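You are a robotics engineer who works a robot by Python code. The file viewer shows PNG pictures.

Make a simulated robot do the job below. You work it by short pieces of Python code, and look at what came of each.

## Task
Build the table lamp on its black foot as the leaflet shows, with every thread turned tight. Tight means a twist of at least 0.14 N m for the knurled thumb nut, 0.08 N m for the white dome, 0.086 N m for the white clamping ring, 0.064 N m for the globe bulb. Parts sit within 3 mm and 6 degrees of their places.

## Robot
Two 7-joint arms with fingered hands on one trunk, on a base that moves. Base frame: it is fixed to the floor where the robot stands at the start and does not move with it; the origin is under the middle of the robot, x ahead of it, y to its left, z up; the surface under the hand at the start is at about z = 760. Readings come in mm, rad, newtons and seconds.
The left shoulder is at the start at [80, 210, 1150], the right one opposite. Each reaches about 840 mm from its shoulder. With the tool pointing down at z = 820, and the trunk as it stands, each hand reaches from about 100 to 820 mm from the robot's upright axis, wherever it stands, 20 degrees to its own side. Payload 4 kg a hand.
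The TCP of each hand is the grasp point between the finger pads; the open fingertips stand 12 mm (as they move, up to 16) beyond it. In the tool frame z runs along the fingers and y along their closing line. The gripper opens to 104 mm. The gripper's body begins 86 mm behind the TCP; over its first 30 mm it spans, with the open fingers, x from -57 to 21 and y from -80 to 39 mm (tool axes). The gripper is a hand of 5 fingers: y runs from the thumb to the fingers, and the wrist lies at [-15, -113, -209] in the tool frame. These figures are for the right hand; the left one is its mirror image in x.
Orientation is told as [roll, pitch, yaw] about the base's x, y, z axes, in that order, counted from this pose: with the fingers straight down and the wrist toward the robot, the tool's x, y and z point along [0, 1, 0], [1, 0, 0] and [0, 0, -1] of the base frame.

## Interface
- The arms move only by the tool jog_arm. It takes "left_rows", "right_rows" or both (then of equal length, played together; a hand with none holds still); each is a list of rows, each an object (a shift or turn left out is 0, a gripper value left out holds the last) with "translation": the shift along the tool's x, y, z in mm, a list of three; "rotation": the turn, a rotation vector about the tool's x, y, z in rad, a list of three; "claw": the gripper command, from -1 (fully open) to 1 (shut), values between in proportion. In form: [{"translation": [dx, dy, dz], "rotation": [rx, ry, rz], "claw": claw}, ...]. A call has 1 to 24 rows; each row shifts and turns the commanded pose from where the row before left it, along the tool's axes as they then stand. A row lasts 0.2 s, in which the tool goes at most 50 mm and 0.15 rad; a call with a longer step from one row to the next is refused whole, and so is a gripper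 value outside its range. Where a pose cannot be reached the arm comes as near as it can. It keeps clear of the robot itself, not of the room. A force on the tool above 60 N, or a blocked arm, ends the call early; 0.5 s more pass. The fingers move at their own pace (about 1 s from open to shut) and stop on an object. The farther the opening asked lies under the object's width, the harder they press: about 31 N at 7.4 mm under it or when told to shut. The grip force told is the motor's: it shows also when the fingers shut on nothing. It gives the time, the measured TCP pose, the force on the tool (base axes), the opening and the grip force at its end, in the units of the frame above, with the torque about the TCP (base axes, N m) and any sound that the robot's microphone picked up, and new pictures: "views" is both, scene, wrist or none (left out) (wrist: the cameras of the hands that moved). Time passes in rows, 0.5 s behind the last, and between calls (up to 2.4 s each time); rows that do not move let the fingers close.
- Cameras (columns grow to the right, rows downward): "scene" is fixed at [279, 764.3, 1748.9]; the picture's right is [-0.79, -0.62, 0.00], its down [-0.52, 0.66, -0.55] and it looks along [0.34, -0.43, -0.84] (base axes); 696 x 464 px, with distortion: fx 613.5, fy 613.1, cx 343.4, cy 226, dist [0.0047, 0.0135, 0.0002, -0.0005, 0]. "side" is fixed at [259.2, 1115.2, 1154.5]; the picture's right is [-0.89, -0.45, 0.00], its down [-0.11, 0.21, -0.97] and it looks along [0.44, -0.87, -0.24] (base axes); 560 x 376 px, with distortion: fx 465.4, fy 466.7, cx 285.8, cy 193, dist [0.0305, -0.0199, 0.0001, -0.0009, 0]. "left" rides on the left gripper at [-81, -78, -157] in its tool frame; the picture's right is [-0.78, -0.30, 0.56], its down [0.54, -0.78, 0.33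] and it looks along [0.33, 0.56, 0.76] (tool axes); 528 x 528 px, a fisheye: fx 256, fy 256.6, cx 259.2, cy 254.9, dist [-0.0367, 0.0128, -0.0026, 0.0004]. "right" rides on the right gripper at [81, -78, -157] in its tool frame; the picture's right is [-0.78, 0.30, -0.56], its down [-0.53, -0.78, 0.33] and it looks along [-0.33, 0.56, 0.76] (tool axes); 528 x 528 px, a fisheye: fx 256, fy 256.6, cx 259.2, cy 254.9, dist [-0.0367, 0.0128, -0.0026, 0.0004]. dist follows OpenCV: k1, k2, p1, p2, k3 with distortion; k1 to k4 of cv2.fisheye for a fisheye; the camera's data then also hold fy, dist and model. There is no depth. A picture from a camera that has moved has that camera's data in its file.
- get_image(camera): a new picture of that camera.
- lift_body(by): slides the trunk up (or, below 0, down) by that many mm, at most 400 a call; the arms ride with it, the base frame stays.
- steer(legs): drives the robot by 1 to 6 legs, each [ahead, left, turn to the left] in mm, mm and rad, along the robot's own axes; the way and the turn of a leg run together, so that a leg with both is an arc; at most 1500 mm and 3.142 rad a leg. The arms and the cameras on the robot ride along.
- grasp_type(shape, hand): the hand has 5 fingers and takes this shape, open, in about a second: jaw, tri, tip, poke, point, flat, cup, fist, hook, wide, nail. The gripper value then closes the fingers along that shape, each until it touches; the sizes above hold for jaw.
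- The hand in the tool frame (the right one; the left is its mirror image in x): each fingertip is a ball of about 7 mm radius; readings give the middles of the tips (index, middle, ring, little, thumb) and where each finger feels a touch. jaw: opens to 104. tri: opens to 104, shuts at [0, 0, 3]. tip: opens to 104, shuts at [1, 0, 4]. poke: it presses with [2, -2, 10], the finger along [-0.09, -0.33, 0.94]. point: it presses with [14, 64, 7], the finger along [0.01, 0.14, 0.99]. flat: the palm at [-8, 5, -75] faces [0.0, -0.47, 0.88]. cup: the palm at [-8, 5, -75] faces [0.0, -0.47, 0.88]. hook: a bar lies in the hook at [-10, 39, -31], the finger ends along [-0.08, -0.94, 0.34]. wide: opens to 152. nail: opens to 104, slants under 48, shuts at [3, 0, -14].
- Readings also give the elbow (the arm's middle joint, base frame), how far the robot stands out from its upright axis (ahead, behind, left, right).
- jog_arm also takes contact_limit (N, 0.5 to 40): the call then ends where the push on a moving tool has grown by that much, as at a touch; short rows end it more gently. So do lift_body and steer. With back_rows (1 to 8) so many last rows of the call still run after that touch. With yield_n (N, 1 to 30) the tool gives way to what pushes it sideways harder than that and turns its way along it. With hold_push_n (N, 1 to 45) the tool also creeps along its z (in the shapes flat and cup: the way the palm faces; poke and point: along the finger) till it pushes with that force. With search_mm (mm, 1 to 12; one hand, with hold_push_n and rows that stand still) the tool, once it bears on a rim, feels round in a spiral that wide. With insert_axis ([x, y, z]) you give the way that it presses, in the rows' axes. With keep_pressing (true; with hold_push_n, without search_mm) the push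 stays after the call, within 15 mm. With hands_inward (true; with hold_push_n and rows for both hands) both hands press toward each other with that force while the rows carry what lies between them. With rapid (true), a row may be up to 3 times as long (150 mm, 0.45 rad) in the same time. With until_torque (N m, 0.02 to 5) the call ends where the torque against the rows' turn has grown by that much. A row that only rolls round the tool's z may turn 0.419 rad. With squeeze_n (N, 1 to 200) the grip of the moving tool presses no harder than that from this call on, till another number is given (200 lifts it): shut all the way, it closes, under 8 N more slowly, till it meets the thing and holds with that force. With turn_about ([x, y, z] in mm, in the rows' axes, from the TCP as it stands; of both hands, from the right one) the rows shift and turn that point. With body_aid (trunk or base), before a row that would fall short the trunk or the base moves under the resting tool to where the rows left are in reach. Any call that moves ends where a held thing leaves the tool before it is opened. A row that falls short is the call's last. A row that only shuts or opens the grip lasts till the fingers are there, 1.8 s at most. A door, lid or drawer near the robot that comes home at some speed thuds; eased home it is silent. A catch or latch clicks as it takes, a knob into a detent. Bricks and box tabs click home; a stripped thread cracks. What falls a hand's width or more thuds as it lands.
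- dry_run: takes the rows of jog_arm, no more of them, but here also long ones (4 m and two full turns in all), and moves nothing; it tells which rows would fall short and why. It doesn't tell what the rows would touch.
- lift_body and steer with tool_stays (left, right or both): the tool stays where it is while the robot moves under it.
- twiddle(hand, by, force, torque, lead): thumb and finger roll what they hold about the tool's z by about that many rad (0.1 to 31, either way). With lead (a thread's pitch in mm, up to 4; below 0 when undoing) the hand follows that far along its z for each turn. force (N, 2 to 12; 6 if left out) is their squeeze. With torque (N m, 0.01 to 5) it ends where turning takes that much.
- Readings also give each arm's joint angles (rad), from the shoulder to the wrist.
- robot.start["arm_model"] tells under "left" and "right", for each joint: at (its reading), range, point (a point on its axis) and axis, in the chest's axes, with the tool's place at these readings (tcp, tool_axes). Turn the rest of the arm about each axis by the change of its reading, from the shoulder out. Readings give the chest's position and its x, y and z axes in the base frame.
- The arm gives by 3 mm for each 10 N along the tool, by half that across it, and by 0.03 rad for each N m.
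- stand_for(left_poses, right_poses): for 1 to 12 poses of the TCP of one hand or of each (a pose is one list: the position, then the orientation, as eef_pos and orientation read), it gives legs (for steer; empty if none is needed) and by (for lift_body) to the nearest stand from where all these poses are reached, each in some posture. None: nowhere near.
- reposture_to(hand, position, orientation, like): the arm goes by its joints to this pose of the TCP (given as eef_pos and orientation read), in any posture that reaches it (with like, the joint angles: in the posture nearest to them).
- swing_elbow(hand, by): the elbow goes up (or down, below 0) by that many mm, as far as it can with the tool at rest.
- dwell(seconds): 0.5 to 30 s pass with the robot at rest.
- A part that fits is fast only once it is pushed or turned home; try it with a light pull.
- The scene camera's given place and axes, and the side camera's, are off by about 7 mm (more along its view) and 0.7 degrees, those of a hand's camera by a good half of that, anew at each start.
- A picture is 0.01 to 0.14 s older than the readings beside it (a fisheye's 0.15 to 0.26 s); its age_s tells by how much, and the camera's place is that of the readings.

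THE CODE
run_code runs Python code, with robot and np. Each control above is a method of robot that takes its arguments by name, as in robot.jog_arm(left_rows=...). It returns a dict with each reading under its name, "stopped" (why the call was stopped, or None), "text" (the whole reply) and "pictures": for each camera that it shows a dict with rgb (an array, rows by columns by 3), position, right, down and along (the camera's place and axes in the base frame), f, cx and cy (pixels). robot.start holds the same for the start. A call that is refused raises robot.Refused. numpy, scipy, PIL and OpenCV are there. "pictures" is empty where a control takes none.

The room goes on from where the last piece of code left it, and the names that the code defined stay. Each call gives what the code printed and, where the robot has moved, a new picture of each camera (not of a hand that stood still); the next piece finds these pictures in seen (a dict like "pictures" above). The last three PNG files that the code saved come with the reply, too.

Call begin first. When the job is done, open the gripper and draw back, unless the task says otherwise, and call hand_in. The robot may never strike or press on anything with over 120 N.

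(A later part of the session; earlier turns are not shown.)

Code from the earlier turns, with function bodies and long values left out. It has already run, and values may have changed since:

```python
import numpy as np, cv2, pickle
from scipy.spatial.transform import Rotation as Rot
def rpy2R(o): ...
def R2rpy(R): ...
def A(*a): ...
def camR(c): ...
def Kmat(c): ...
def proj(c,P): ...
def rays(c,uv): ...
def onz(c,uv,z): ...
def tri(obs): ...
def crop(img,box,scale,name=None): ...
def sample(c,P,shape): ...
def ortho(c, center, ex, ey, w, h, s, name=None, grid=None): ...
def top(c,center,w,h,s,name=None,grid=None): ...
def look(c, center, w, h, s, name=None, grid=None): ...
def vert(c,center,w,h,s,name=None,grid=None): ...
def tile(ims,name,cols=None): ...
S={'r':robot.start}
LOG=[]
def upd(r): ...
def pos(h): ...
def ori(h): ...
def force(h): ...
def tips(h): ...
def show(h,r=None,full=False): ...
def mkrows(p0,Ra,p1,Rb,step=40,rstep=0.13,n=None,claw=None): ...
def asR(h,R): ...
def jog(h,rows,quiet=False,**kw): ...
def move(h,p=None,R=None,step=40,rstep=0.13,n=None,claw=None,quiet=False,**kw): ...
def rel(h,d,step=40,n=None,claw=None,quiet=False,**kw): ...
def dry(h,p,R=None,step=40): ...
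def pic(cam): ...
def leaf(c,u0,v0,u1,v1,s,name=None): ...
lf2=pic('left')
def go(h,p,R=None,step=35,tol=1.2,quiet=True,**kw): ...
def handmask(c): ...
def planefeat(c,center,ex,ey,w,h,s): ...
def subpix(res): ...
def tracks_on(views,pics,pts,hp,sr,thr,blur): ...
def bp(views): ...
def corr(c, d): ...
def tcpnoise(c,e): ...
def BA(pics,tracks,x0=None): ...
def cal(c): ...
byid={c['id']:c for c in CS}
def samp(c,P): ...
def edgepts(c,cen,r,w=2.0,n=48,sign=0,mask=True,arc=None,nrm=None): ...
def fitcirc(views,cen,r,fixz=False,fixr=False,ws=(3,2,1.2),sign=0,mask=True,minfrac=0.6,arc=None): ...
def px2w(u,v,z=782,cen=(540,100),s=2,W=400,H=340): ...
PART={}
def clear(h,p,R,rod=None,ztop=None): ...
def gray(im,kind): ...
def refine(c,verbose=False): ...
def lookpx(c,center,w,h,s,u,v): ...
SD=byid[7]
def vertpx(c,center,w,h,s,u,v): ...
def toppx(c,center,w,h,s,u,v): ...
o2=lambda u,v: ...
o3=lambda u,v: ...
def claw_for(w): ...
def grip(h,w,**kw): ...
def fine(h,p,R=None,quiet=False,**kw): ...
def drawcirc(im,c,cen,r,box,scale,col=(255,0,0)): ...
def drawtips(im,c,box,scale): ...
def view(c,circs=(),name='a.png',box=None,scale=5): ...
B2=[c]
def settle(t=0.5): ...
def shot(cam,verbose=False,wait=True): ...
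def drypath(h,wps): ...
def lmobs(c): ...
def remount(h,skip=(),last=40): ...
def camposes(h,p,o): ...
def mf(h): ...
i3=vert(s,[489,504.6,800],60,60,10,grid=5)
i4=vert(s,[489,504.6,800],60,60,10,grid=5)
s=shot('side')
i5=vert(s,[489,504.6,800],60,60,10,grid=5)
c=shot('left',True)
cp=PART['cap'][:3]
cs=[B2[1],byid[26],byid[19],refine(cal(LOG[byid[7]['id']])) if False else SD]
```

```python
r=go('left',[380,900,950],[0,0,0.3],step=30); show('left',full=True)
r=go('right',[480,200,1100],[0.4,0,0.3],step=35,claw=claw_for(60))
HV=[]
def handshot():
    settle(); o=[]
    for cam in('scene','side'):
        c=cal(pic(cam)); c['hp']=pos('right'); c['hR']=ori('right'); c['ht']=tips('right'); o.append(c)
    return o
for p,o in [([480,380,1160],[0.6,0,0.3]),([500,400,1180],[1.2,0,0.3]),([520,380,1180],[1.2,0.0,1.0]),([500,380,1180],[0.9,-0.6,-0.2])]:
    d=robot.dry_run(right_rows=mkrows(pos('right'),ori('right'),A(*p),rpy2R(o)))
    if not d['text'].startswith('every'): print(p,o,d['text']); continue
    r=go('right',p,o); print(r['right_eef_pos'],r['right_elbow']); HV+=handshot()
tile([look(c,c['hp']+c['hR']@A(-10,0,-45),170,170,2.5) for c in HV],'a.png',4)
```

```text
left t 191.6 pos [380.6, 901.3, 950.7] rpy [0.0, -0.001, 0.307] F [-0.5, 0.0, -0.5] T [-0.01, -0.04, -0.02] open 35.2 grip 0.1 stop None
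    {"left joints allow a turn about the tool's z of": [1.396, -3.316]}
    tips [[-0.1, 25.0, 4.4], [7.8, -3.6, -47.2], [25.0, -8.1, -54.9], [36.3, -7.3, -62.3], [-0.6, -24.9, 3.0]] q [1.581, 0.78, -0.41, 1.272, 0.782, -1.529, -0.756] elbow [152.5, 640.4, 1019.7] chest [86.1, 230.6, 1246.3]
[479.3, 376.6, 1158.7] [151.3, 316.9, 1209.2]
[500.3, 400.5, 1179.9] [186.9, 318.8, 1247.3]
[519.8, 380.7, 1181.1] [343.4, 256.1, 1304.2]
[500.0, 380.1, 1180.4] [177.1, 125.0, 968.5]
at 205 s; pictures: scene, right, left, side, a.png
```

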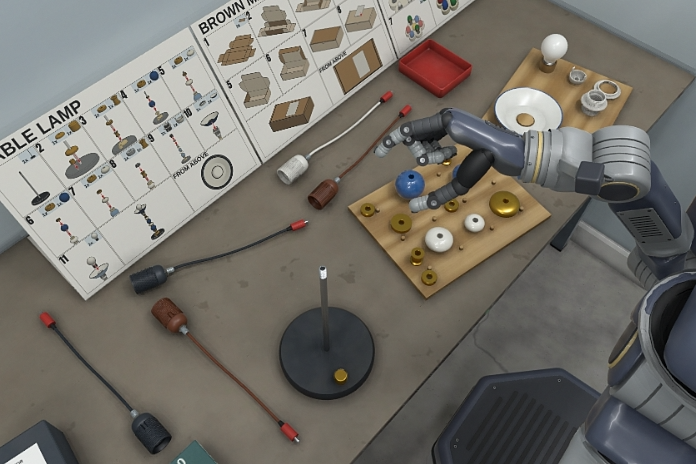

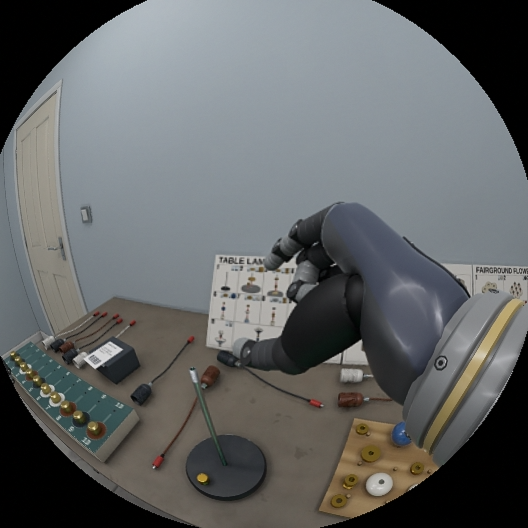

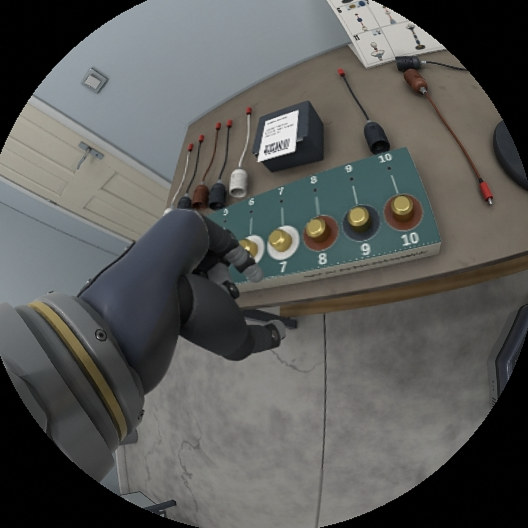

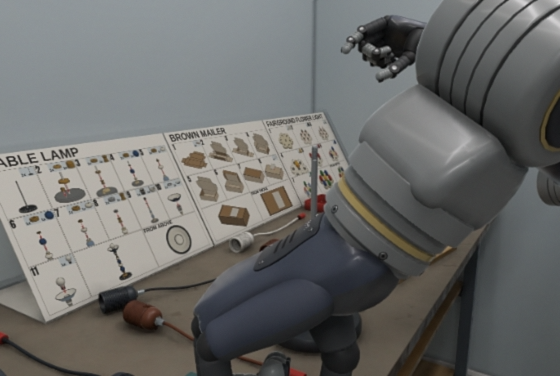

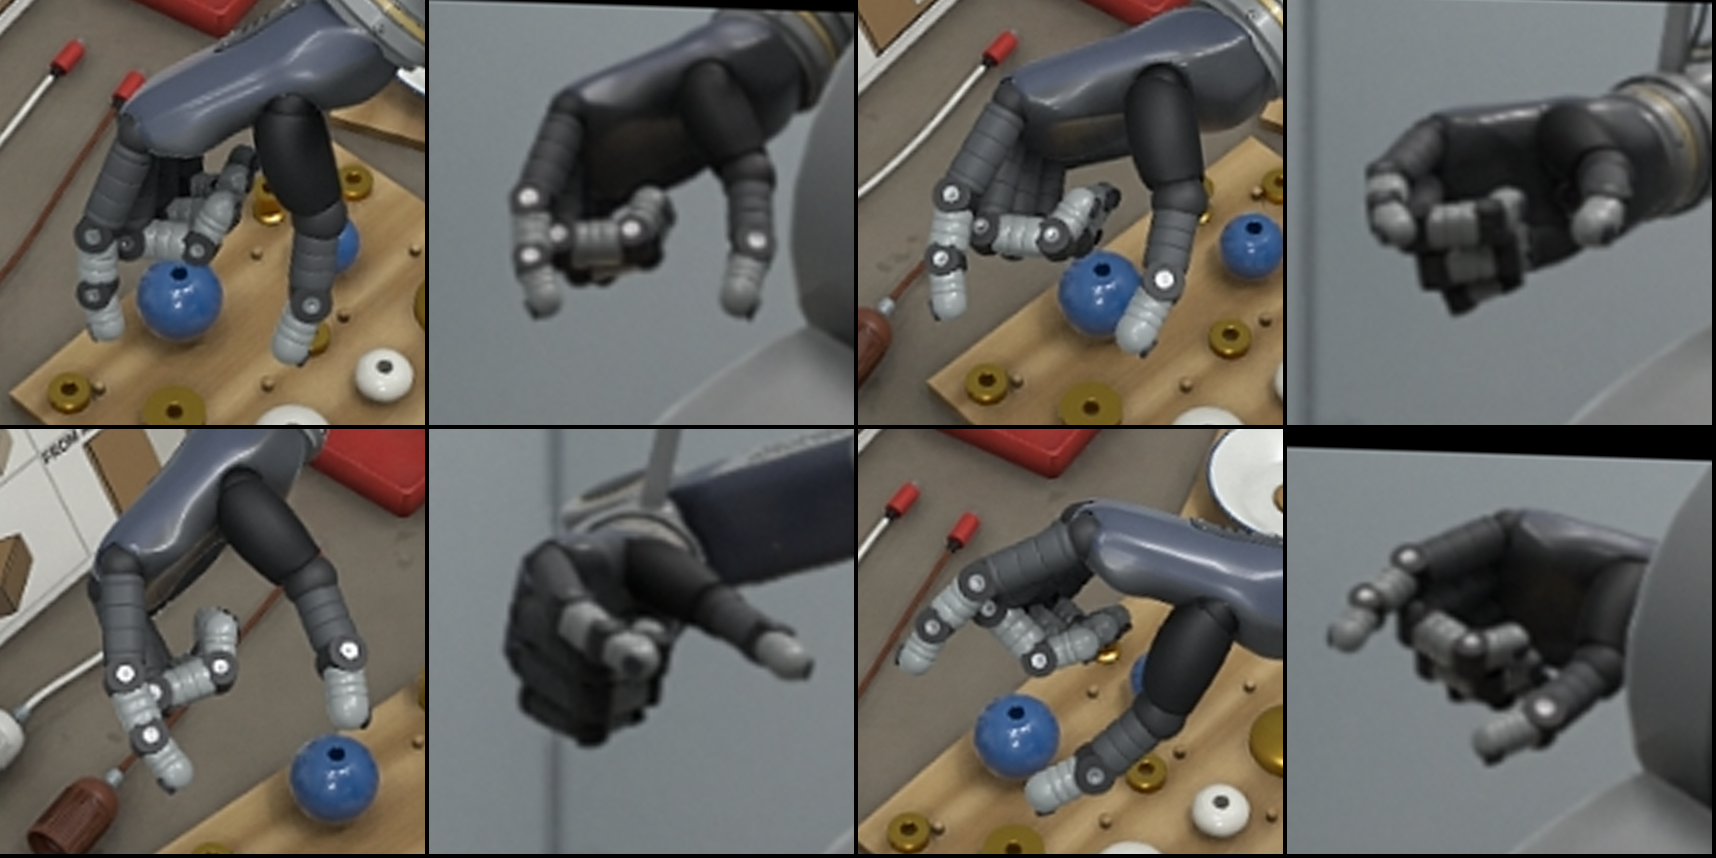

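```python
def totool(c):
    d=dict(c); R=c['hR']; d['position']=R.T@(c['position']-c['hp']); d['right'],d['down'],d['along']=camR(c)@R; return d
J={'iPIP':{0:(92,237),1:(528,197),2:(951,194),4:(125,673),6:(975,582),7:(1408,557)},
'iDIP':{0:(93,295),1:(530,256),2:(941,258),4:(150,735),6:(933,627),7:(1365,595)},
'mPIP':{0:(127,243),1:(557,234),2:(983,228),4:(155,692),6:(988,608)},
'mDIP':{0:(196,251),1:(631,229),2:(1051,234),4:(220,666),6:(1038,660),7:(1470,640)},
'tIP':{0:(311,305),1:(757,241),2:(1163,279),4:(348,650),6:(1095,776),7:(1544,708)},
'tMCP':{0:(318,222),2:(1180,197),4:(308,578),6:(1160,718)},'tB':{0:(288,125),2:(1160,95),4:(245,500),6:(1205,630)},'iMCP':{0:(135,135),2:(1018,103),4:(122,568),6:(1092,528)},
'itip':{0:(105,322),1:(543,298),2:(949,300),4:(173,770),6:(916,654),7:(1345,632)},'ttip':{0:(291,344),1:(740,297),2:(1136,332),3:(1595,220),4:(348,708),5:(787,657),6:(1047,794),7:(1490,742)}}
for k,v in J.items():
    ob=[(totool(HV[i]),lookpx(HV[i],HV[i]['hp']+HV[i]['hR']@A(-10,0,-45),170,170,2.5,u-429*(i%4),w-429*(i//4))) for i,(u,w) in v.items()]
    P,e=tri(ob); print(k,P.round(1),np.abs(e).max())
print(HV[0]['ht'])
```

```text
iPIP [ 12.3  44.  -35.9] 0.8
iDIP [  8.3  42.5 -10.8] 0.8
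mPIP [ -3.5  32.3 -30.1] 0.9
mDIP [ -1.7   4.1 -31.2] 0.8
tIP [  8.2 -44.1 -18.3] 0.9
tMCP [  8.1 -43.  -52.6] 1.2
tB [ 15.2 -28.1 -90. ] 0.7
iMCP [  9.6  28.9 -80. ] 2.2
itip [ 0.2 37.9  3.1] 0.9
ttip [  1.  -37.3   2.1] 1.6
[[  0.1  36.8   3.5]
 [ -7.8  -3.8 -46.8]
 [-25.1  -7.4 -56.7]
 [-36.5  -7.7 -62.5]
 [  0.5 -38.1   3. ]]
at 205 s; pictures: none, as the robot has not moved
```

```python
ZB=771.7
PEGS=[(641,199),(567.5,220.5),(493.5,241.5),(546,148.5),(472.5,170),(451.5,98.5),(525,77),(598.5,56),(504.5,6),(430,26.5),(578,-17)]
GEO={'cap':(28.3,15.5,'c'),'sp1':(12.3,26,'c'),'sp2':(12.3,26,'c'),'wide':(20,12,'c'),'bigB':(27,52,'s'),'smB':(21,40,'s'),'bigW':(25,26,'c'),'smW':(18,20,'c'),'dA':(13,10,'c'),'dB':(13,10,'c'),'dC':(13,10,'c'),'dD':(13,10,'c')}
LEFTON=set(GEO)
def handpts(h,p,R,w):
    w=w/2+7
    caps=[((0,w,3.5),(2,w+5,-11),7.3),((2,w+5,-11),(5,w*0.6+22,-36),8),((5,w*0.6+22,-36),(9,29,-80),10.5),
      ((0,-w,2.5),(1,-w-7,-18),8.3),((1,-w-7,-18),(6,-w*0.5-24,-52),10),((6,-w*0.5-24,-52),(14,-28,-90),14),
      ((-9,4,-31),(-10,32,-30),7.8),((-10,32,-30),(-10,31,-78),10),((-26,3,-39),(-27,30,-38),7.8),((-27,30,-38),(-29,29,-80),10),
      ((-39,1,-48),(-43,22,-48),7.5),((-43,22,-48),(-47,24,-85),10),((-45,22,-85),(-35,-40,-120),14),((9,25,-85),(5,-40,-120),14),((-15,-40,-125),(-15,-113,-209),45)]
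    P=[];Rr=[]
    for a,b,r in caps:
        for t in np.linspace(0,1,8): P.append(A(*a)*(1-t)+A(*b)*t); Rr.append(r)
    P=np.array(P)
    if h=='left': P[:,0]*=-1
    return np.array(p,float)+P@asR(h,R).T,np.array(Rr)
def dcyl(P,xy,r,z0,z1):
    return np.hypot(np.maximum(0,np.linalg.norm(P[:,:2]-np.array(xy[:2]),axis=1)-r),np.maximum(0,np.maximum(P[:,2]-z1,z0-P[:,2])))
def gap(h,p,R,w,skip=None,extra=()):
    P,Rr=handpts(h,p,R,w); o={}
    for k in LEFTON:
        if k==skip: continue
        r,hh,t=GEO[k]
        o[k]=((dcyl(P,PART[k],r,700,ZB+hh) if t=='c' else np.linalg.norm(P-A(*PART[k][:2],ZB+hh/2),axis=1)-r)-Rr).min()
    for i,q in enumerate(PEGS): o['peg%d'%i]=(dcyl(P,q,3.6,700,780.5)-Rr).min()
    o['shade']=(dcyl(P,(539,-184),70,700,801)-Rr).min()
    for nm,xy,r,z1 in extra: o[nm]=(dcyl(P,xy,r,700,z1)-Rr).min()
    k=min(o,key=o.get); return round(o[k],1),k
TILT=0.6
save=set(LEFTON)
for k,zc in [('cap',7.5),('sp1',13),('wide',7.5),('bigB',26),('dA',7.5),('bigW',13),('dC',7.5),('smB',20),('dB',7.5),('smW',10),('dD',7.5),('sp2',13)]:
    print(k,[(y,)+gap('right',[*PART[k][:2],ZB+zc+2.7],[TILT,0,y],2*GEO[k][0]+14,k) for y in (-0.6,-0.3,0,0.3,0.6,0.9,1.2)]); LEFTON.discard(k)
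LEFTON=save
```

```text
cap [(-0.6, np.float64(-1.8), 'peg8'), (-0.3, np.float64(5.2), 'peg8'), (0, np.float64(3.2), 'peg9'), (0.3, np.float64(-2.1), 'peg9'), (0.6, np.float64(2.5), 'peg9'), (0.9, np.float64(9.5), 'smB'), (1.2, np.float64(-3.9), 'smB')]
sp1 [(-0.6, np.float64(-5.0), 'bigW'), (-0.3, np.float64(-5.0), 'bigW'), (0, np.float64(-3.4), 'peg2'), (0.3, np.float64(-2.4), 'peg2'), (0.6, np.float64(-2.1), 'bigW'), (0.9, np.float64(-6.1), 'bigW'), (1.2, np.float64(-8.2), 'bigW')]
wide [(-0.6, np.float64(-6.3), 'peg1'), (-0.3, np.float64(-10.0), 'bigB'), (0, np.float64(-23.6), 'bigB'), (0.3, np.float64(-19.7), 'bigB'), (0.6, np.float64(-10.2), 'bigB'), (0.9, np.float64(4.5), 'bigB'), (1.2, np.float64(5.8), 'dA')]
bigB [(-0.6, np.float64(25.8), 'peg7'), (-0.3, np.float64(29.5), 'sp2'), (0, np.float64(31.4), 'dB'), (0.3, np.float64(28.6), 'dB'), (0.6, np.float64(31.3), 'dB'), (0.9, np.float64(31.6), 'peg7'), (1.2, np.float64(27.1), 'peg0')]
dA [(-0.6, np.float64(15.3), 'peg0'), (-0.3, np.float64(12.3), 'peg0'), (0, np.float64(5.8), 'peg0'), (0.3, np.float64(-0.6), 'peg0'), (0.6, np.float64(-6.1), 'peg0'), (0.9, np.float64(-5.7), 'peg0'), (1.2, np.float64(0.3), 'peg0')]
bigW [(-0.6, np.float64(1.0), 'smW'), (-0.3, np.float64(6.5), 'smW'), (0, np.float64(7.1), 'peg4'), (0.3, np.float64(-2.0), 'peg4'), (0.6, np.float64(-1.5), 'peg4'), (0.9, np.float64(8.4), 'peg4'), (1.2, np.float64(11.3), 'smW')]
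dC [(-0.6, np.float64(3.5), 'peg2'), (-0.3, np.float64(10.0), 'peg2'), (0, np.float64(13.8), 'peg2'), (0.3, np.float64(14.0), 'peg2'), (0.6, np.float64(14.5), 'peg2'), (0.9, np.float64(15.3), 'peg2'), (1.2, np.float64(9.1), 'peg2')]
smB [(-0.6, np.float64(4.2), 'sp2'), (-0.3, np.float64(1.3), 'sp2'), (0, np.float64(5.2), 'sp2'), (0.3, np.float64(3.2), 'sp2'), (0.6, np.float64(2.5), 'sp2'), (0.9, np.float64(2.0), 'sp2'), (1.2, np.float64(5.8), 'sp2')]
dB [(-0.6, np.float64(-1.9), 'smW'), (-0.3, np.float64(-2.1), 'smW'), (0, np.float64(3.4), 'smW'), (0.3, np.float64(8.8), 'smW'), (0.6, np.float64(1.4), 'peg6'), (0.9, np.float64(-5.8), 'peg6'), (1.2, np.float64(-8.3), 'peg6')]
smW [(-0.6, np.float64(12.4), 'peg6'), (-0.3, np.float64(12.5), 'peg5'), (0, np.float64(3.6), 'peg5'), (0.3, np.float64(-4.8), 'peg5'), (0.6, np.float64(-6.4), 'peg5'), (0.9, np.float64(1.7), 'peg5'), (1.2, np.float64(11.1), 'peg5')]
dD [(-0.6, np.float64(2.8), 'shade'), (-0.3, np.float64(3.9), 'shade'), (0, np.float64(9.1), 'peg10'), (0.3, np.float64(3.7), 'peg10'), (0.6, np.float64(-0.8), 'peg10'), (0.9, np.float64(-2.0), 'peg10'), (1.2, np.float64(1.1), 'peg10')]
sp2 [(-0.6, np.float64(15.9), 'peg7'), (-0.3, np.float64(23.6), 'peg7'), (0, np.float64(18.7), 'peg10'), (0.3, np.float64(12.3), 'peg10'), (0.6, np.float64(8.4), 'peg10'), (0.9, np.float64(7.9), 'peg10'), (1.2, np.float64(11.7), 'peg10')]
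at 205 s; pictures: none, as the robot has not moved
```

```python
def hole(c,guess,z,r=5.5,ws=(2.5,1.5,1.0)):
    x,n,e=fitcirc([c],[guess[0],guess[1],z],r,fixz=True,mask=False,ws=ws,minfrac=0.4); return x,e
def hover(k,yaw,zc,up=35,extra=14,tilt=None,h='right'):
    global G
    tilt=TILT if tilt is None else tilt
    R=rpy2R([tilt,0,yaw]); r0,hh,_=GEO[k]; tgt=A(*PART[k][:2],ZB+zc)-R[:,2]*3.2
    G={'k':k,'R':R,'zc':zc,'h':h,'ztop':ZB+hh}
    p=pos(h); zs=max(900,tgt[2]+up)
    if p[2]<zs-5 and np.linalg.norm(p[:2]-tgt[:2])>15: go(h,[p[0],p[1],zs],step=25)
    rows=mkrows(pos(h),ori(h),A(tgt[0],tgt[1],zs),R)
    d=robot.dry_run(**{h+'_rows':rows[:24]})
    if not d['text'].startswith('every'): print(d['text']); return None
    r=go(h,[tgt[0],tgt[1],zs],R,claw=claw_for(2*r0+extra))
    r=fine(h,tgt+A(0,0,up),R,step=20,quiet=True); show(h); print('elbow',r[h+'_elbow'],'q',r[h+'_joint angles'])
    return aim()
def aim(name='a.png'):
    h=G['h'];k=G['k']; c=shot(h,True); x,e=hole(c,PART[k],G['ztop']); G['c']=c
    tgt=A(x[0],x[1],ZB+G['zc'])-c['tR'][:,2]*3.2; G['d']=tgt-c['tp']
    print('hole',x,round(e,2),'vs',PART[k][:3],'to go',G['d'],'rot err',Rot.from_matrix(G['R']@c['tR'].T).as_rotvec())
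    view(c,[(x[:3],x[3]),(A(x[0],x[1],ZB+G['zc']),GEO[k][0])],name); return c
r=go('right',[480,150,1050],[0.6,0,0.4])
c=hover('cap',0.85,7.6)
```

```text
right t 211.0 pos [463.0, 31.8, 815.3] rpy [0.591, 0.001, 0.854] F [-0.3, -0.8, 0.6] T [0.02, 0.01, 0.01] open 72.5 grip 0.0 stop None
    {"right joints allow a turn about the tool's z of": [1.92, -2.094]}
elbow [213.2, -17.8, 956.5] q [0.637, 0.26, -0.22, 1.34, 0.878, -1.838, -0.942]
refine n 67 table 6 e [-1.988  0.876  0.789 -0.435 -0.406 -1.725] sd [0.148 0.151 0.315]
hole [460.403  36.041 787.2     5.731] 0.1 vs [461.239  35.534 787.096] to go [  0.635   2.194 -34.031] rot err [ 0.007  0.007 -0.002]
at 212 s; pictures: scene, right, side, a.png
```

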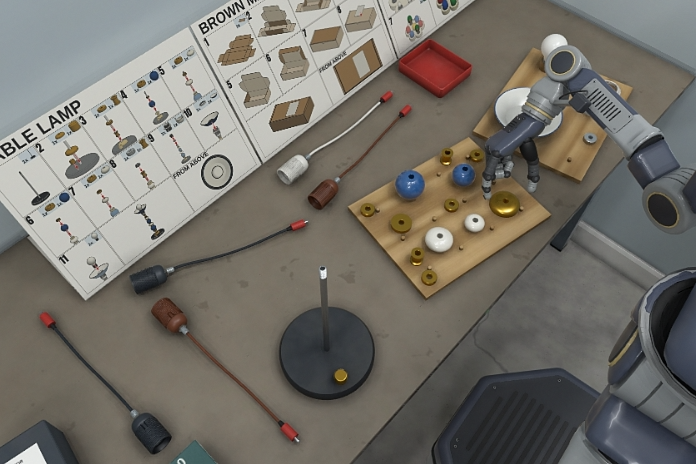

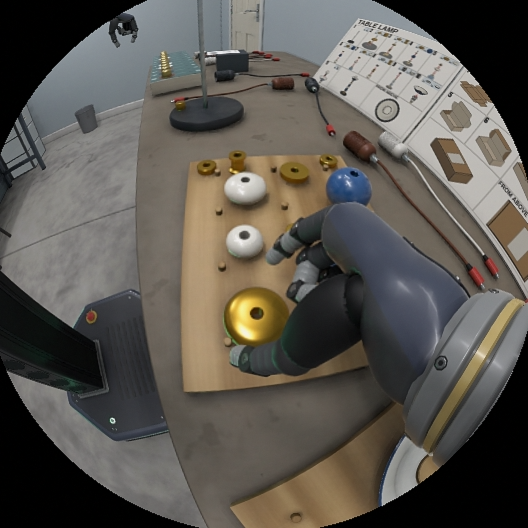

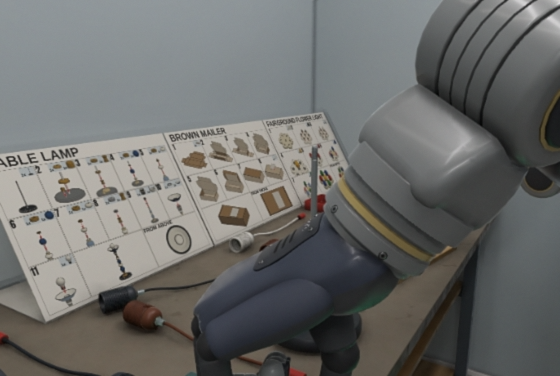

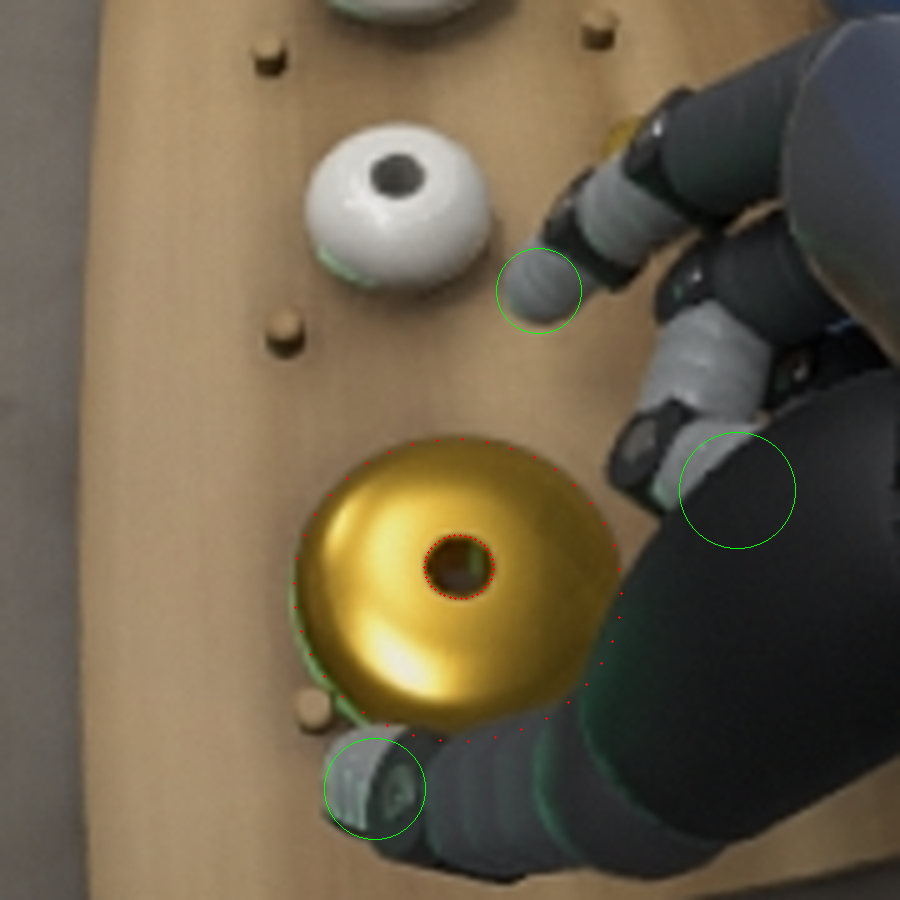

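```python
def down(touch=False):
    h=G['h']; d=G['d']
    rel(h,[d[0],d[1],0.35*d[2]],step=8,quiet=True); r=rel(h,[0,0,0.65*d[2]+4],step=5,contact_limit=3,quiet=True)
    if r['stopped']: return aim()
    c=aim(); d=G['d']
    if touch:
        rel(h,[d[0],d[1],0],n=1,quiet=True); r=rel(h,[0,0,d[2]-3],step=0.7,contact_limit=2.0,quiet=True); print('touch',pos(h),mf(h))
    else: r=rel(h,d,step=2,contact_limit=3)
    return aim()
c=down(True)
```

```text
refine n 57 table 6 e [-1.573  0.311  0.743 -1.853 -1.424 -2.727] sd [0.132 0.118 0.301]
hole [460.518  36.231 787.2     5.696] 0.08 vs [461.239  35.534 787.096] to go [ 1.534 -0.747 -6.283] rot err [ 0.008  0.007 -0.003]
right t 216.2 pos [463.8, 35.3, 784.5] rpy [0.592, 0.003, 0.855] F [1.2, -1.1, 1.8] T [-0.05, 0.02, 0.0] open 68.9 grip 0.1 stop stopped in row 6 (right hand): the force on the tool changed by as much as was asked; the commanded pose now lies on the row's line, as far along as the tool got
    {'right_touch': [None, None, None, None, [-6.2, -48.0, 11.3]], "right joints allow a turn about the tool's z of": [2.094, -1.396], 'stopped in row 6 (right hand)': "the force on the tool changed by as much as was asked; the commanded pose now lies on the row's line, as far along as the tool got"}
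touch [463.8  35.3 784.5] [-0.03 -0.45  0.52]
refine n 56 table 6 e [-2.447  0.988  1.274  0.608  0.066 -1.321] sd [0.135 0.123 0.293]
hole [460.597  36.156 787.2     5.729] 0.09 vs [461.239  35.534 787.096] to go [ 0.796 -1.3   -3.819] rot err [ 0.007  0.004 -0.004]
at 217 s; pictures: scene, right, side, a.png
```

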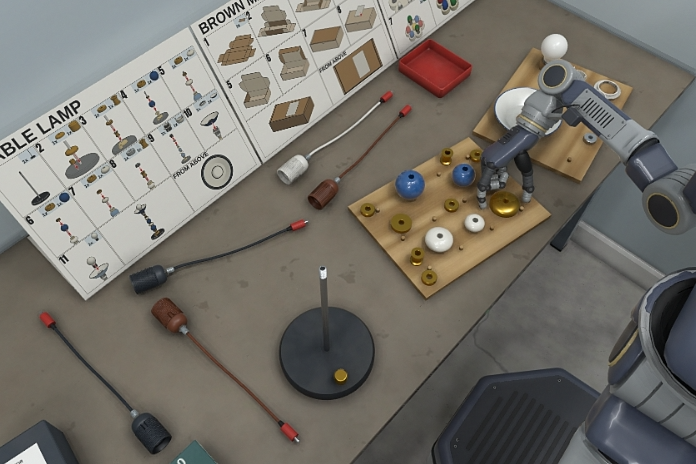

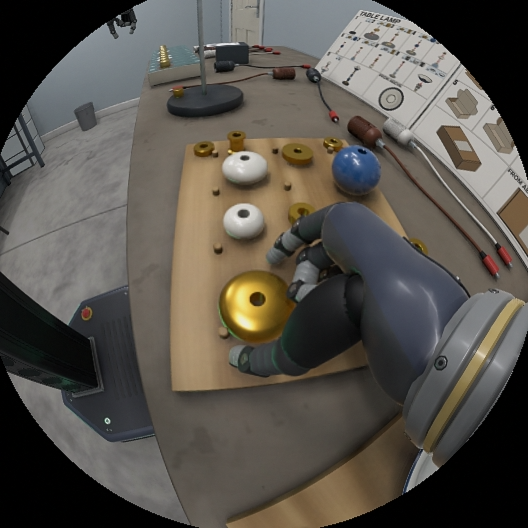

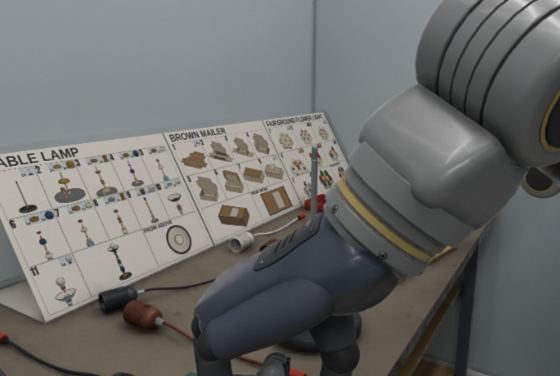

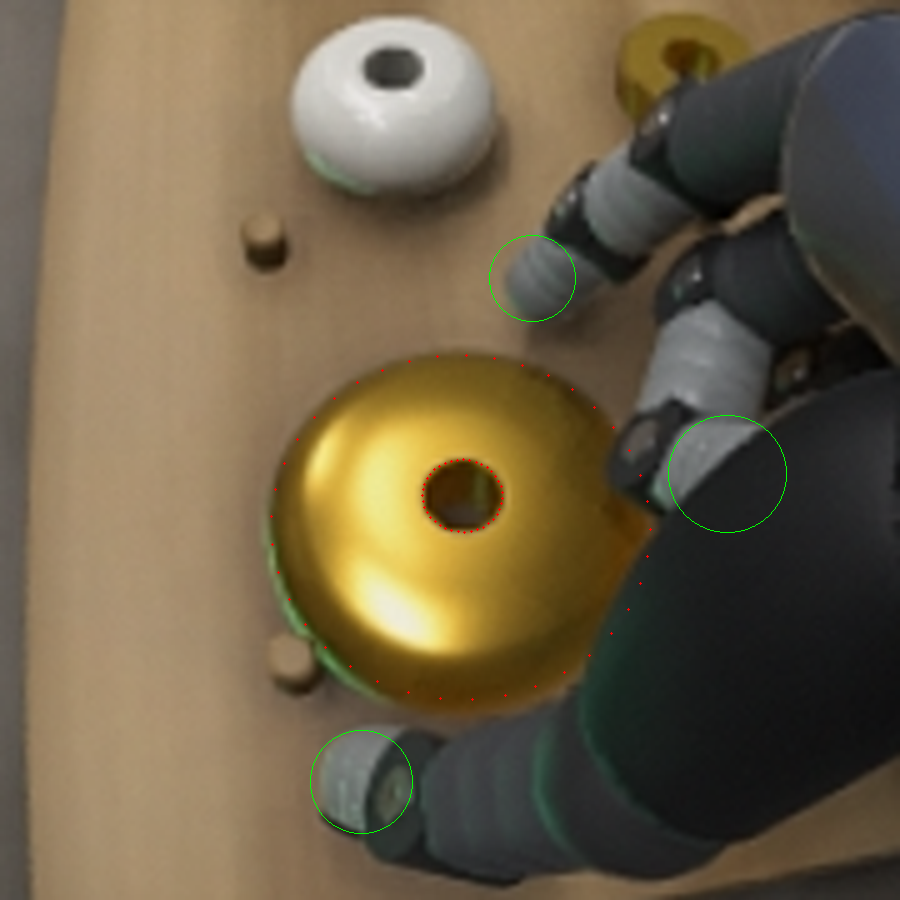

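```python
for h in('right','left'):
    cs=[c for c in LOG if c['name']==h]
    T=np.array([c['tR'].T@(c['position']-c['tp']) for c in cs]); Q=Rot.from_matrix([camR(c)@c['tR'] for c in cs]); Qm=Q.mean()
    print(h,np.median(T,0),T.std(0),(Q*Qm.inv()).as_rotvec().std(0)); print(T[-8:])
```

```text
right [  81.267  -76.937 -157.066] [0.82  0.903 0.993] [0.001 0.001 0.002]
[[  81.065  -78.171 -155.116]
 [  80.572  -78.105 -156.117]
 [  80.217  -77.461 -156.52 ]
 [  81.628  -75.705 -155.789]
 [  81.85   -76.723 -157.09 ]
 [  81.638  -76.482 -157.922]
 [  79.787  -76.937 -156.178]
 [  79.03   -77.042 -156.742]]
left [ -82.423  -78.826 -158.102] [0.915 0.644 1.049] [0.001 0.001 0.001]
[[ -80.768  -77.187 -157.883]
 [ -80.653  -78.913 -158.022]
 [ -82.772  -79.155 -157.746]
 [ -82.519  -78.709 -158.643]
 [ -82.423  -78.682 -159.943]
 [ -82.423  -78.682 -159.943]
 [ -82.498  -79.474 -158.253]
 [ -81.459  -79.837 -156.224]]
at 217 s; pictures: none, as the robot has not moved
```

```python
NOM={}
for h in('right','left'):
    cs=[c for c in LOG if c['name']==h]; cs=[c for i,c in enumerate(cs) if i==0 or np.linalg.norm(c['position']-cs[i-1]['position'])>1]
    T=np.array([c['tR'].T@(c['position']-c['tp']) for c in cs]); Q=Rot.from_matrix([camR(c)@c['tR'] for c in cs]).mean().as_matrix()
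    NOM[h]=(T.mean(0),Q); print(h,len(cs),T.mean(0))
def pic(cam):
    r=robot.get_image(camera=cam); c=dict(r['pictures'][cam])
    if cam in('left','right'):
        c['rp']=pos(cam); c['tR']=camR(c).T@NOM[cam][1]; c['tp']=c['position']-c['tR']@NOM[cam][0]; c['tips']=tips(cam)
    c['name']=cam; LOG.append(c); c['id']=len(LOG)-1
    return c
c=aim(); print(c['tp'],c['rp'])
```

```text
right 31 [  81.149  -77.139 -156.771]
left 10 [ -81.753  -78.806 -158.178]
refine n 57 table 7 e [-2.498  1.025  1.308  0.588  0.106 -1.388] sd [0.134 0.121 0.29 ]
hole [460.547  36.199 787.2     5.729] 0.09 vs [461.239  35.534 787.096] to go [-0.803 -0.075 -2.629] rot err [ 0.008  0.005 -0.002]
[462.697  35.105 784.586] [463.6  35.3 784.5]
at 218 s; pictures: scene, side, a.png
```

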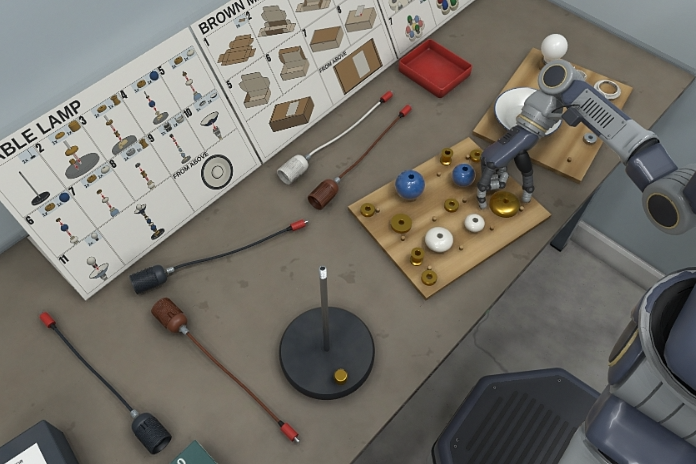

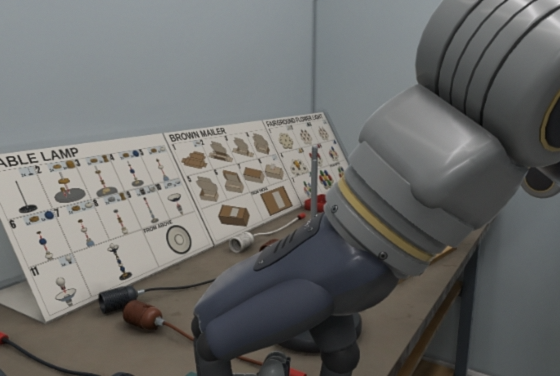

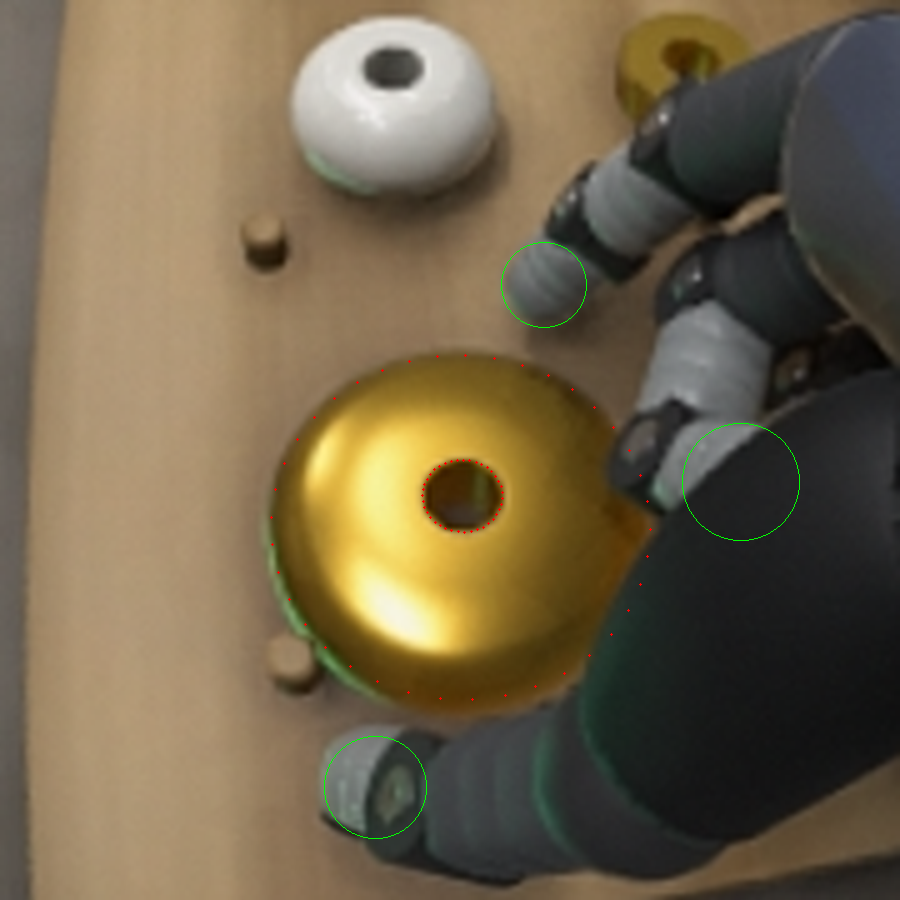

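```python
def inhand(name=None,verbose=True):
    h=G['h']; c=shot(h); k=G['k']
    # bore rim at its known height over the tool
    g=c['tp']+c['tR']@G['hl']; x,e=hole(c,g,g[2])
    G['c']=c; G['hole']=x[:3]; loc=c['tR'].T@(x[:3]-c['tp'])
    if verbose: print('in hand',loc,'r',round(x[3],2),'e',round(e,2),'world',x[:3],'tp',c['tp'])
    return view(c,[(x[:3],x[3]),(x[:3]-A(0,0,G['ztop']-ZB-G['zc']),GEO[k][0])],name,scale=4)
def close(sq=8,lift=8):
    h=G['h']; r=jog(h,[{'claw':1}],squeeze_n=sq)
    c=shot(h); x,e=hole(c,PART[G['k']],G['ztop']); G['hl']=c['tR'].T@(x[:3]-c['tp']); print('closed: hole local',G['hl'],x,mf(h),S['r'][h+'_gripper_force'])
    i1=view(c,[(x[:3],x[3])],None,scale=4)
    r=rel(h,[0,0,lift],step=2,quiet=True); f=mf(h); print('lifted',pos(h),f,S['r'][h+'_opening'],S['r'][h+'_gripper_force'],S['r'].get(h+'_touch'))
    tile([i1,inhand()],'a.png')
r=rel('right',[-0.7,0,0],n=1,quiet=True)
close(10)
```

```text
right t 220.0 pos [464.2, 34.1, 784.4] rpy [0.591, 0.005, 0.848] F [1.0, -0.4, 2.2] T [0.0, 0.02, 0.02] open 51.3 grip 10.6 stop None
    {'left_mean force': [0.01, -0.23, -0.01], 'right_mean force': [0.56, 0.01, 0.88], 'right_touch': [[-0.2, 27.8, 4.8], None, None, None, [-0.9, -29.9, 6.4]], "right joints allow a turn about the tool's z of": [2.094, -1.396]}
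closed: hole local [ 3.198 -0.251  0.398] [460.468  36.203 787.2     5.668] [1.43 0.03 2.41] 9.9
lifted [463.6  34.  793.4] [1.47 0.99 2.37] 38.1 4.7 [[-3.8, 26.2, 11.0], None, None, None, [-3.7, -26.9, 9.9]]
Traceback (most recent call last):
  File "code51", line 16, in <module>
    close(10)
    ~~~~~^^^^
  File "code51", line 14, in close
    tile([i1,inhand()],'a.png')
             ~~~~~~^^
  File "code51", line 6, in inhand
    G['c']=c; G['hole']=x[:3]; loc=c['tR'].T@(x[:3]-c['tp'])
                        ~^^^^
TypeError: 'NoneType' object is not subscriptable
at 223 s; pictures: scene, right, side
```

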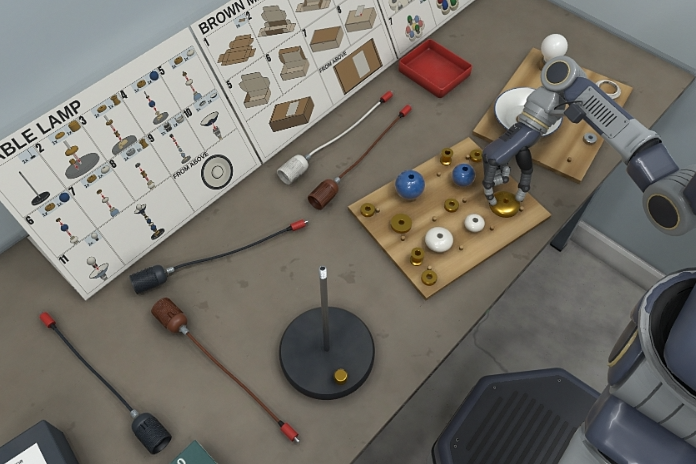

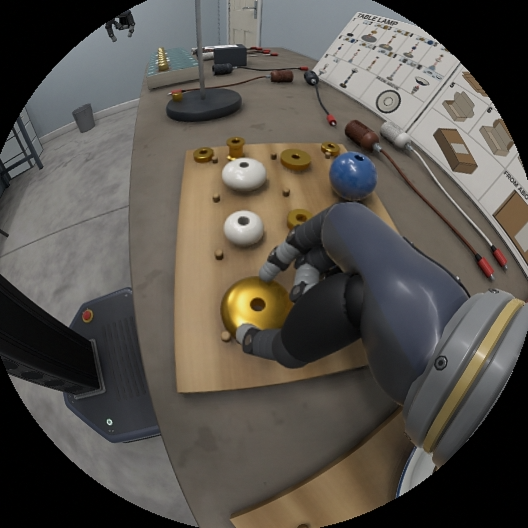

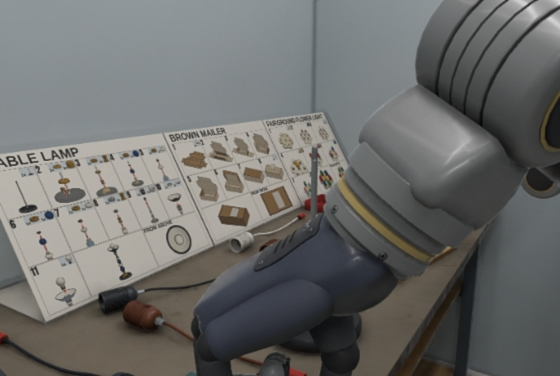

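```python
r=grip('right',72); r=rel('right',[0,0,30],step=10,quiet=True)
print([(y,)+gap('right',[*PART['cap'][:2],783],[0,0,y],70,'cap') for y in (-0.3,0.7,0.85,1.0)])
c=hover('cap',0.9,8,tilt=0.0)
c=down(True)
```

```text
right t 225.4 pos [463.6, 34.1, 793.0] rpy [0.591, 0.005, 0.845] F [-0.6, -0.3, -0.2] T [-0.02, 0.01, -0.01] open 72.6 grip 0.1 stop None
    {'left_mean force': [0.18, 0.23, 0.12], 'right_mean force': [0.66, 0.31, 0.4], "right joints allow a turn about the tool's z of": [2.094, -1.396]}
[(-0.3, np.float64(6.5), 'peg8'), (0.7, np.float64(6.1), 'peg9'), (0.85, np.float64(10.9), 'peg9'), (1.0, np.float64(11.2), 'smW')]
right t 230.1 pos [461.6, 34.2, 819.4] rpy [-0.001, -0.004, 0.893] F [1.0, 0.2, 1.3] T [0.02, 0.0, -0.02] open 71.3 grip 0.0 stop None
    {"right joints allow a turn about the tool's z of": [0.873, -3.316]}
elbow [126.7, 40.8, 951.9] q [0.607, -0.075, -0.236, 1.831, 0.599, -1.538, -1.218]
refine n 91 table 5 e [-1.183  0.019  0.477 -1.226 -0.796 -1.562] sd [0.166 0.212 0.353]
hole [460.821  35.813 787.2     5.641] 0.18 vs [461.239  35.534 787.096] to go [  0.302   1.664 -36.288] rot err [-0.003  0.005  0.007]
refine n 96 table 5 e [-0.437  0.686  0.741  1.079 -0.176  0.097] sd [0.157 0.184 0.311]
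hole [460.723  35.907 787.2     5.462] 0.28 vs [461.239  35.534 787.096] to go [ 0.492  1.148 -3.864] rot err [-0.003  0.004  0.007]
right t 235.5 pos [461.4, 34.4, 782.4] rpy [-0.001, -0.004, 0.895] F [0.3, 0.5, 1.5] T [-0.04, 0.06, 0.0] open 68.6 grip 0.0 stop stopped in row 7 (right hand): the force on the tool changed by as much as was asked; the commanded pose now lies on the row's line, as far along as the tool got
    {'right_touch': [None, None, None, None, [3.3, -48.0, 11.0]], "right joints allow a turn about the tool's z of": [0.873, -3.142], 'stopped in row 7 (right hand)': "the force on the tool changed by as much as was asked; the commanded pose now lies on the row's line, as far along as the tool got"}
touch [461.4  34.4 782.4] [0.08 0.37 0.98]
refine n 94 table 6 e [-0.751  0.788  0.746  0.643 -1.247 -2.138] sd [0.154 0.154 0.283]
hole [460.779  35.913 787.2     5.294] 0.21 vs [461.239  35.534 787.096] to go [-0.208  0.872 -0.922] rot err [-0.002  0.004  0.006]
at 237 s; pictures: scene, right, side, a.png
```

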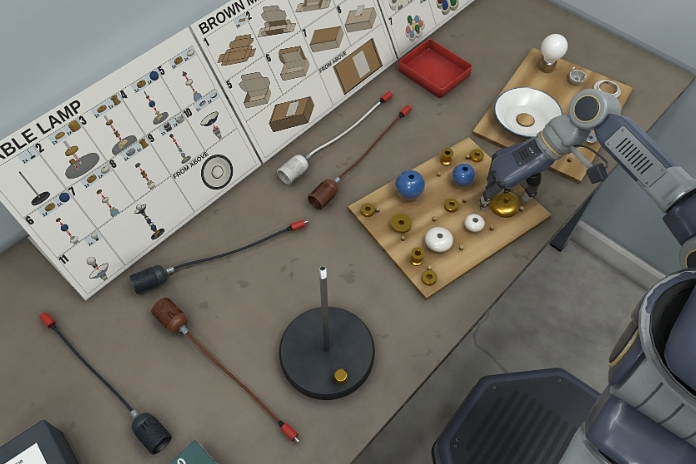

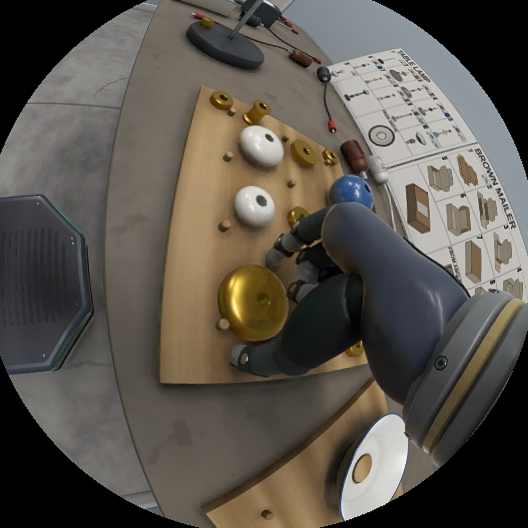

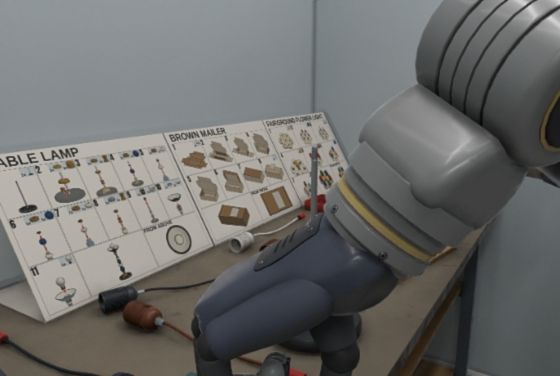

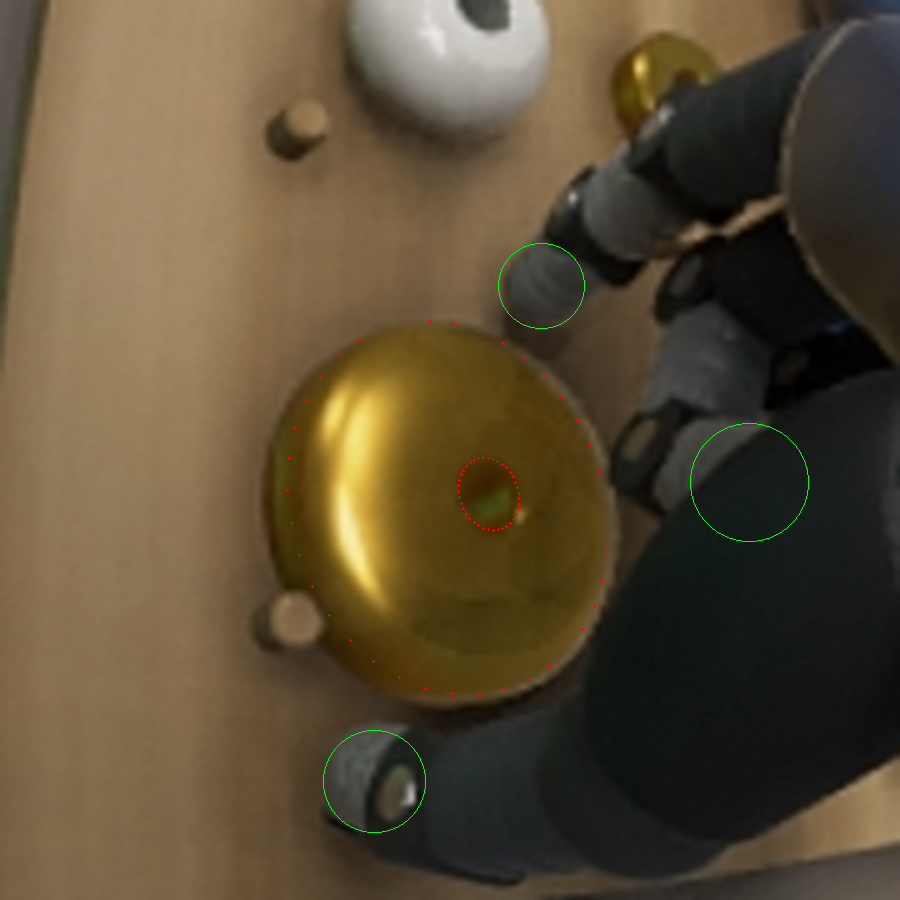

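```python
def inhand(name=None,verbose=True):
    h=G['h']; c=shot(h); k=G['k']
    g=c['tp']+c['tR']@G['hl']; x,e=hole(c,g,g[2])
    if x is None: print('no bore found'); return view(c,[(g,5.5)],name,scale=4)
    G['c']=c; G['hole']=x[:3]; loc=c['tR'].T@(x[:3]-c['tp'])
    if verbose: print('in hand',loc,'r',round(x[3],2),'e',round(e,2),'world',x[:3],'tp',c['tp'])
    return view(c,[(x[:3],x[3]),(x[:3]-A(0,0,G['ztop']-ZB-G['zc']),GEO[k][0])],name,scale=4)
r=rel('right',[-0.2,0.8,0.3],n=1,quiet=True)
r=grip('right',61)
r=jog('right',[{},{},{}],hold_push_n=3)
r=jog('right',[{'claw':1}],squeeze_n=8,hold_push_n=3)
h='right'; c=shot(h); x,e=hole(c,PART['cap'],G['ztop']); G['hl']=c['tR'].T@(x[:3]-c['tp']); print(G['hl'],mf(h)); show(h,full=True)
i1=view(c,[(x[:3],x[3])],None,scale=4)
r=rel(h,[0,0,6],step=2,quiet=True); f=mf(h); print('lifted',pos(h),f,S['r'][h+'_opening'],S['r'][h+'_gripper_force'],S['r'].get(h+'_touch'))
tile([i1,inhand()],'a.png')
```

```text
right t 237.9 pos [461.9, 35.0, 783.0] rpy [-0.001, -0.003, 0.895] F [-0.4, -0.2, 2.9] T [-0.03, 0.05, -0.01] open 53.1 grip 2.1 stop None
    {'left_mean force': [0.02, -0.06, -0.15], 'right_mean force': [-0.26, -0.09, 1.89], 'right_touch': [[-0.7, 30.1, 4.5], None, None, None, [2.0, -32.3, 5.9]], "right joints allow a turn about the tool's z of": [0.698, -3.142]}
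right t 239.0 pos [462.0, 34.9, 783.0] rpy [-0.001, -0.003, 0.895] F [-0.5, 1.2, 1.6] T [0.0, 0.0, 0.0] open 55.2 grip 0.6 stop None
    {'left_mean force': [-0.1, 0.27, -0.28], 'right_mean force': [-0.11, 0.22, 2.56], 'right_touch': [[0.7, 31.7, 7.3], None, None, None, [2.7, -33.6, 7.9]], "right joints allow a turn about the tool's z of": [0.698, -3.316]}
right t 239.9 pos [462.0, 34.9, 783.0] rpy [-0.003, -0.003, 0.893] F [-0.6, 0.7, 3.5] T [-0.04, 0.1, 0.01] open 52.3 grip 8.3 stop None
    {'right_touch': [[-0.5, 29.8, 5.0], None, None, None, [0.7, -32.3, 6.0]], "right joints allow a turn about the tool's z of": [0.698, -3.316]}
[-0.354  0.212 -3.054] [-0.1  -0.17  3.68]
right t 241.0 pos [462.1, 34.9, 783.0] rpy [-0.003, -0.003, 0.895] F [0.2, -0.5, 4.4] T [-0.07, 0.04, 0.01] open 52.3 grip 8.0 stop None
    {'left_mean force': [-0.28, 0.27, 0.22], 'right_mean force': [-0.1, -0.17, 3.68], 'right_touch': [[-0.1, 29.7, 4.7], None, None, None, [1.4, -31.1, 5.4]]}
    tips [[0.4, 33.0, 3.7], [-7.8, -3.3, -57.6], [-25.5, -4.6, -64.8], [-36.9, -6.0, -70.5], [0.4, -34.5, 3.2]] q [0.6, -0.099, -0.23, 1.733, 0.599, -1.436, -1.286] elbow [121.5, 42.9, 952.3] chest [85.2, 232.3, 1249.6]
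lifted [460.4  35.5 789.9] [ 0.04  0.31 -0.5 ] 52.1 8.2 [[-1.0, 29.5, 4.4], None, None, None, [0.8, -28.4, 4.0]]
in hand [-0.382  0.628 -3.053] r 5.36 e 0.2 world [460.713  35.964 792.052] tp [460.035  35.722 788.996]
at 243 s; pictures: scene, right, side, a.png
```

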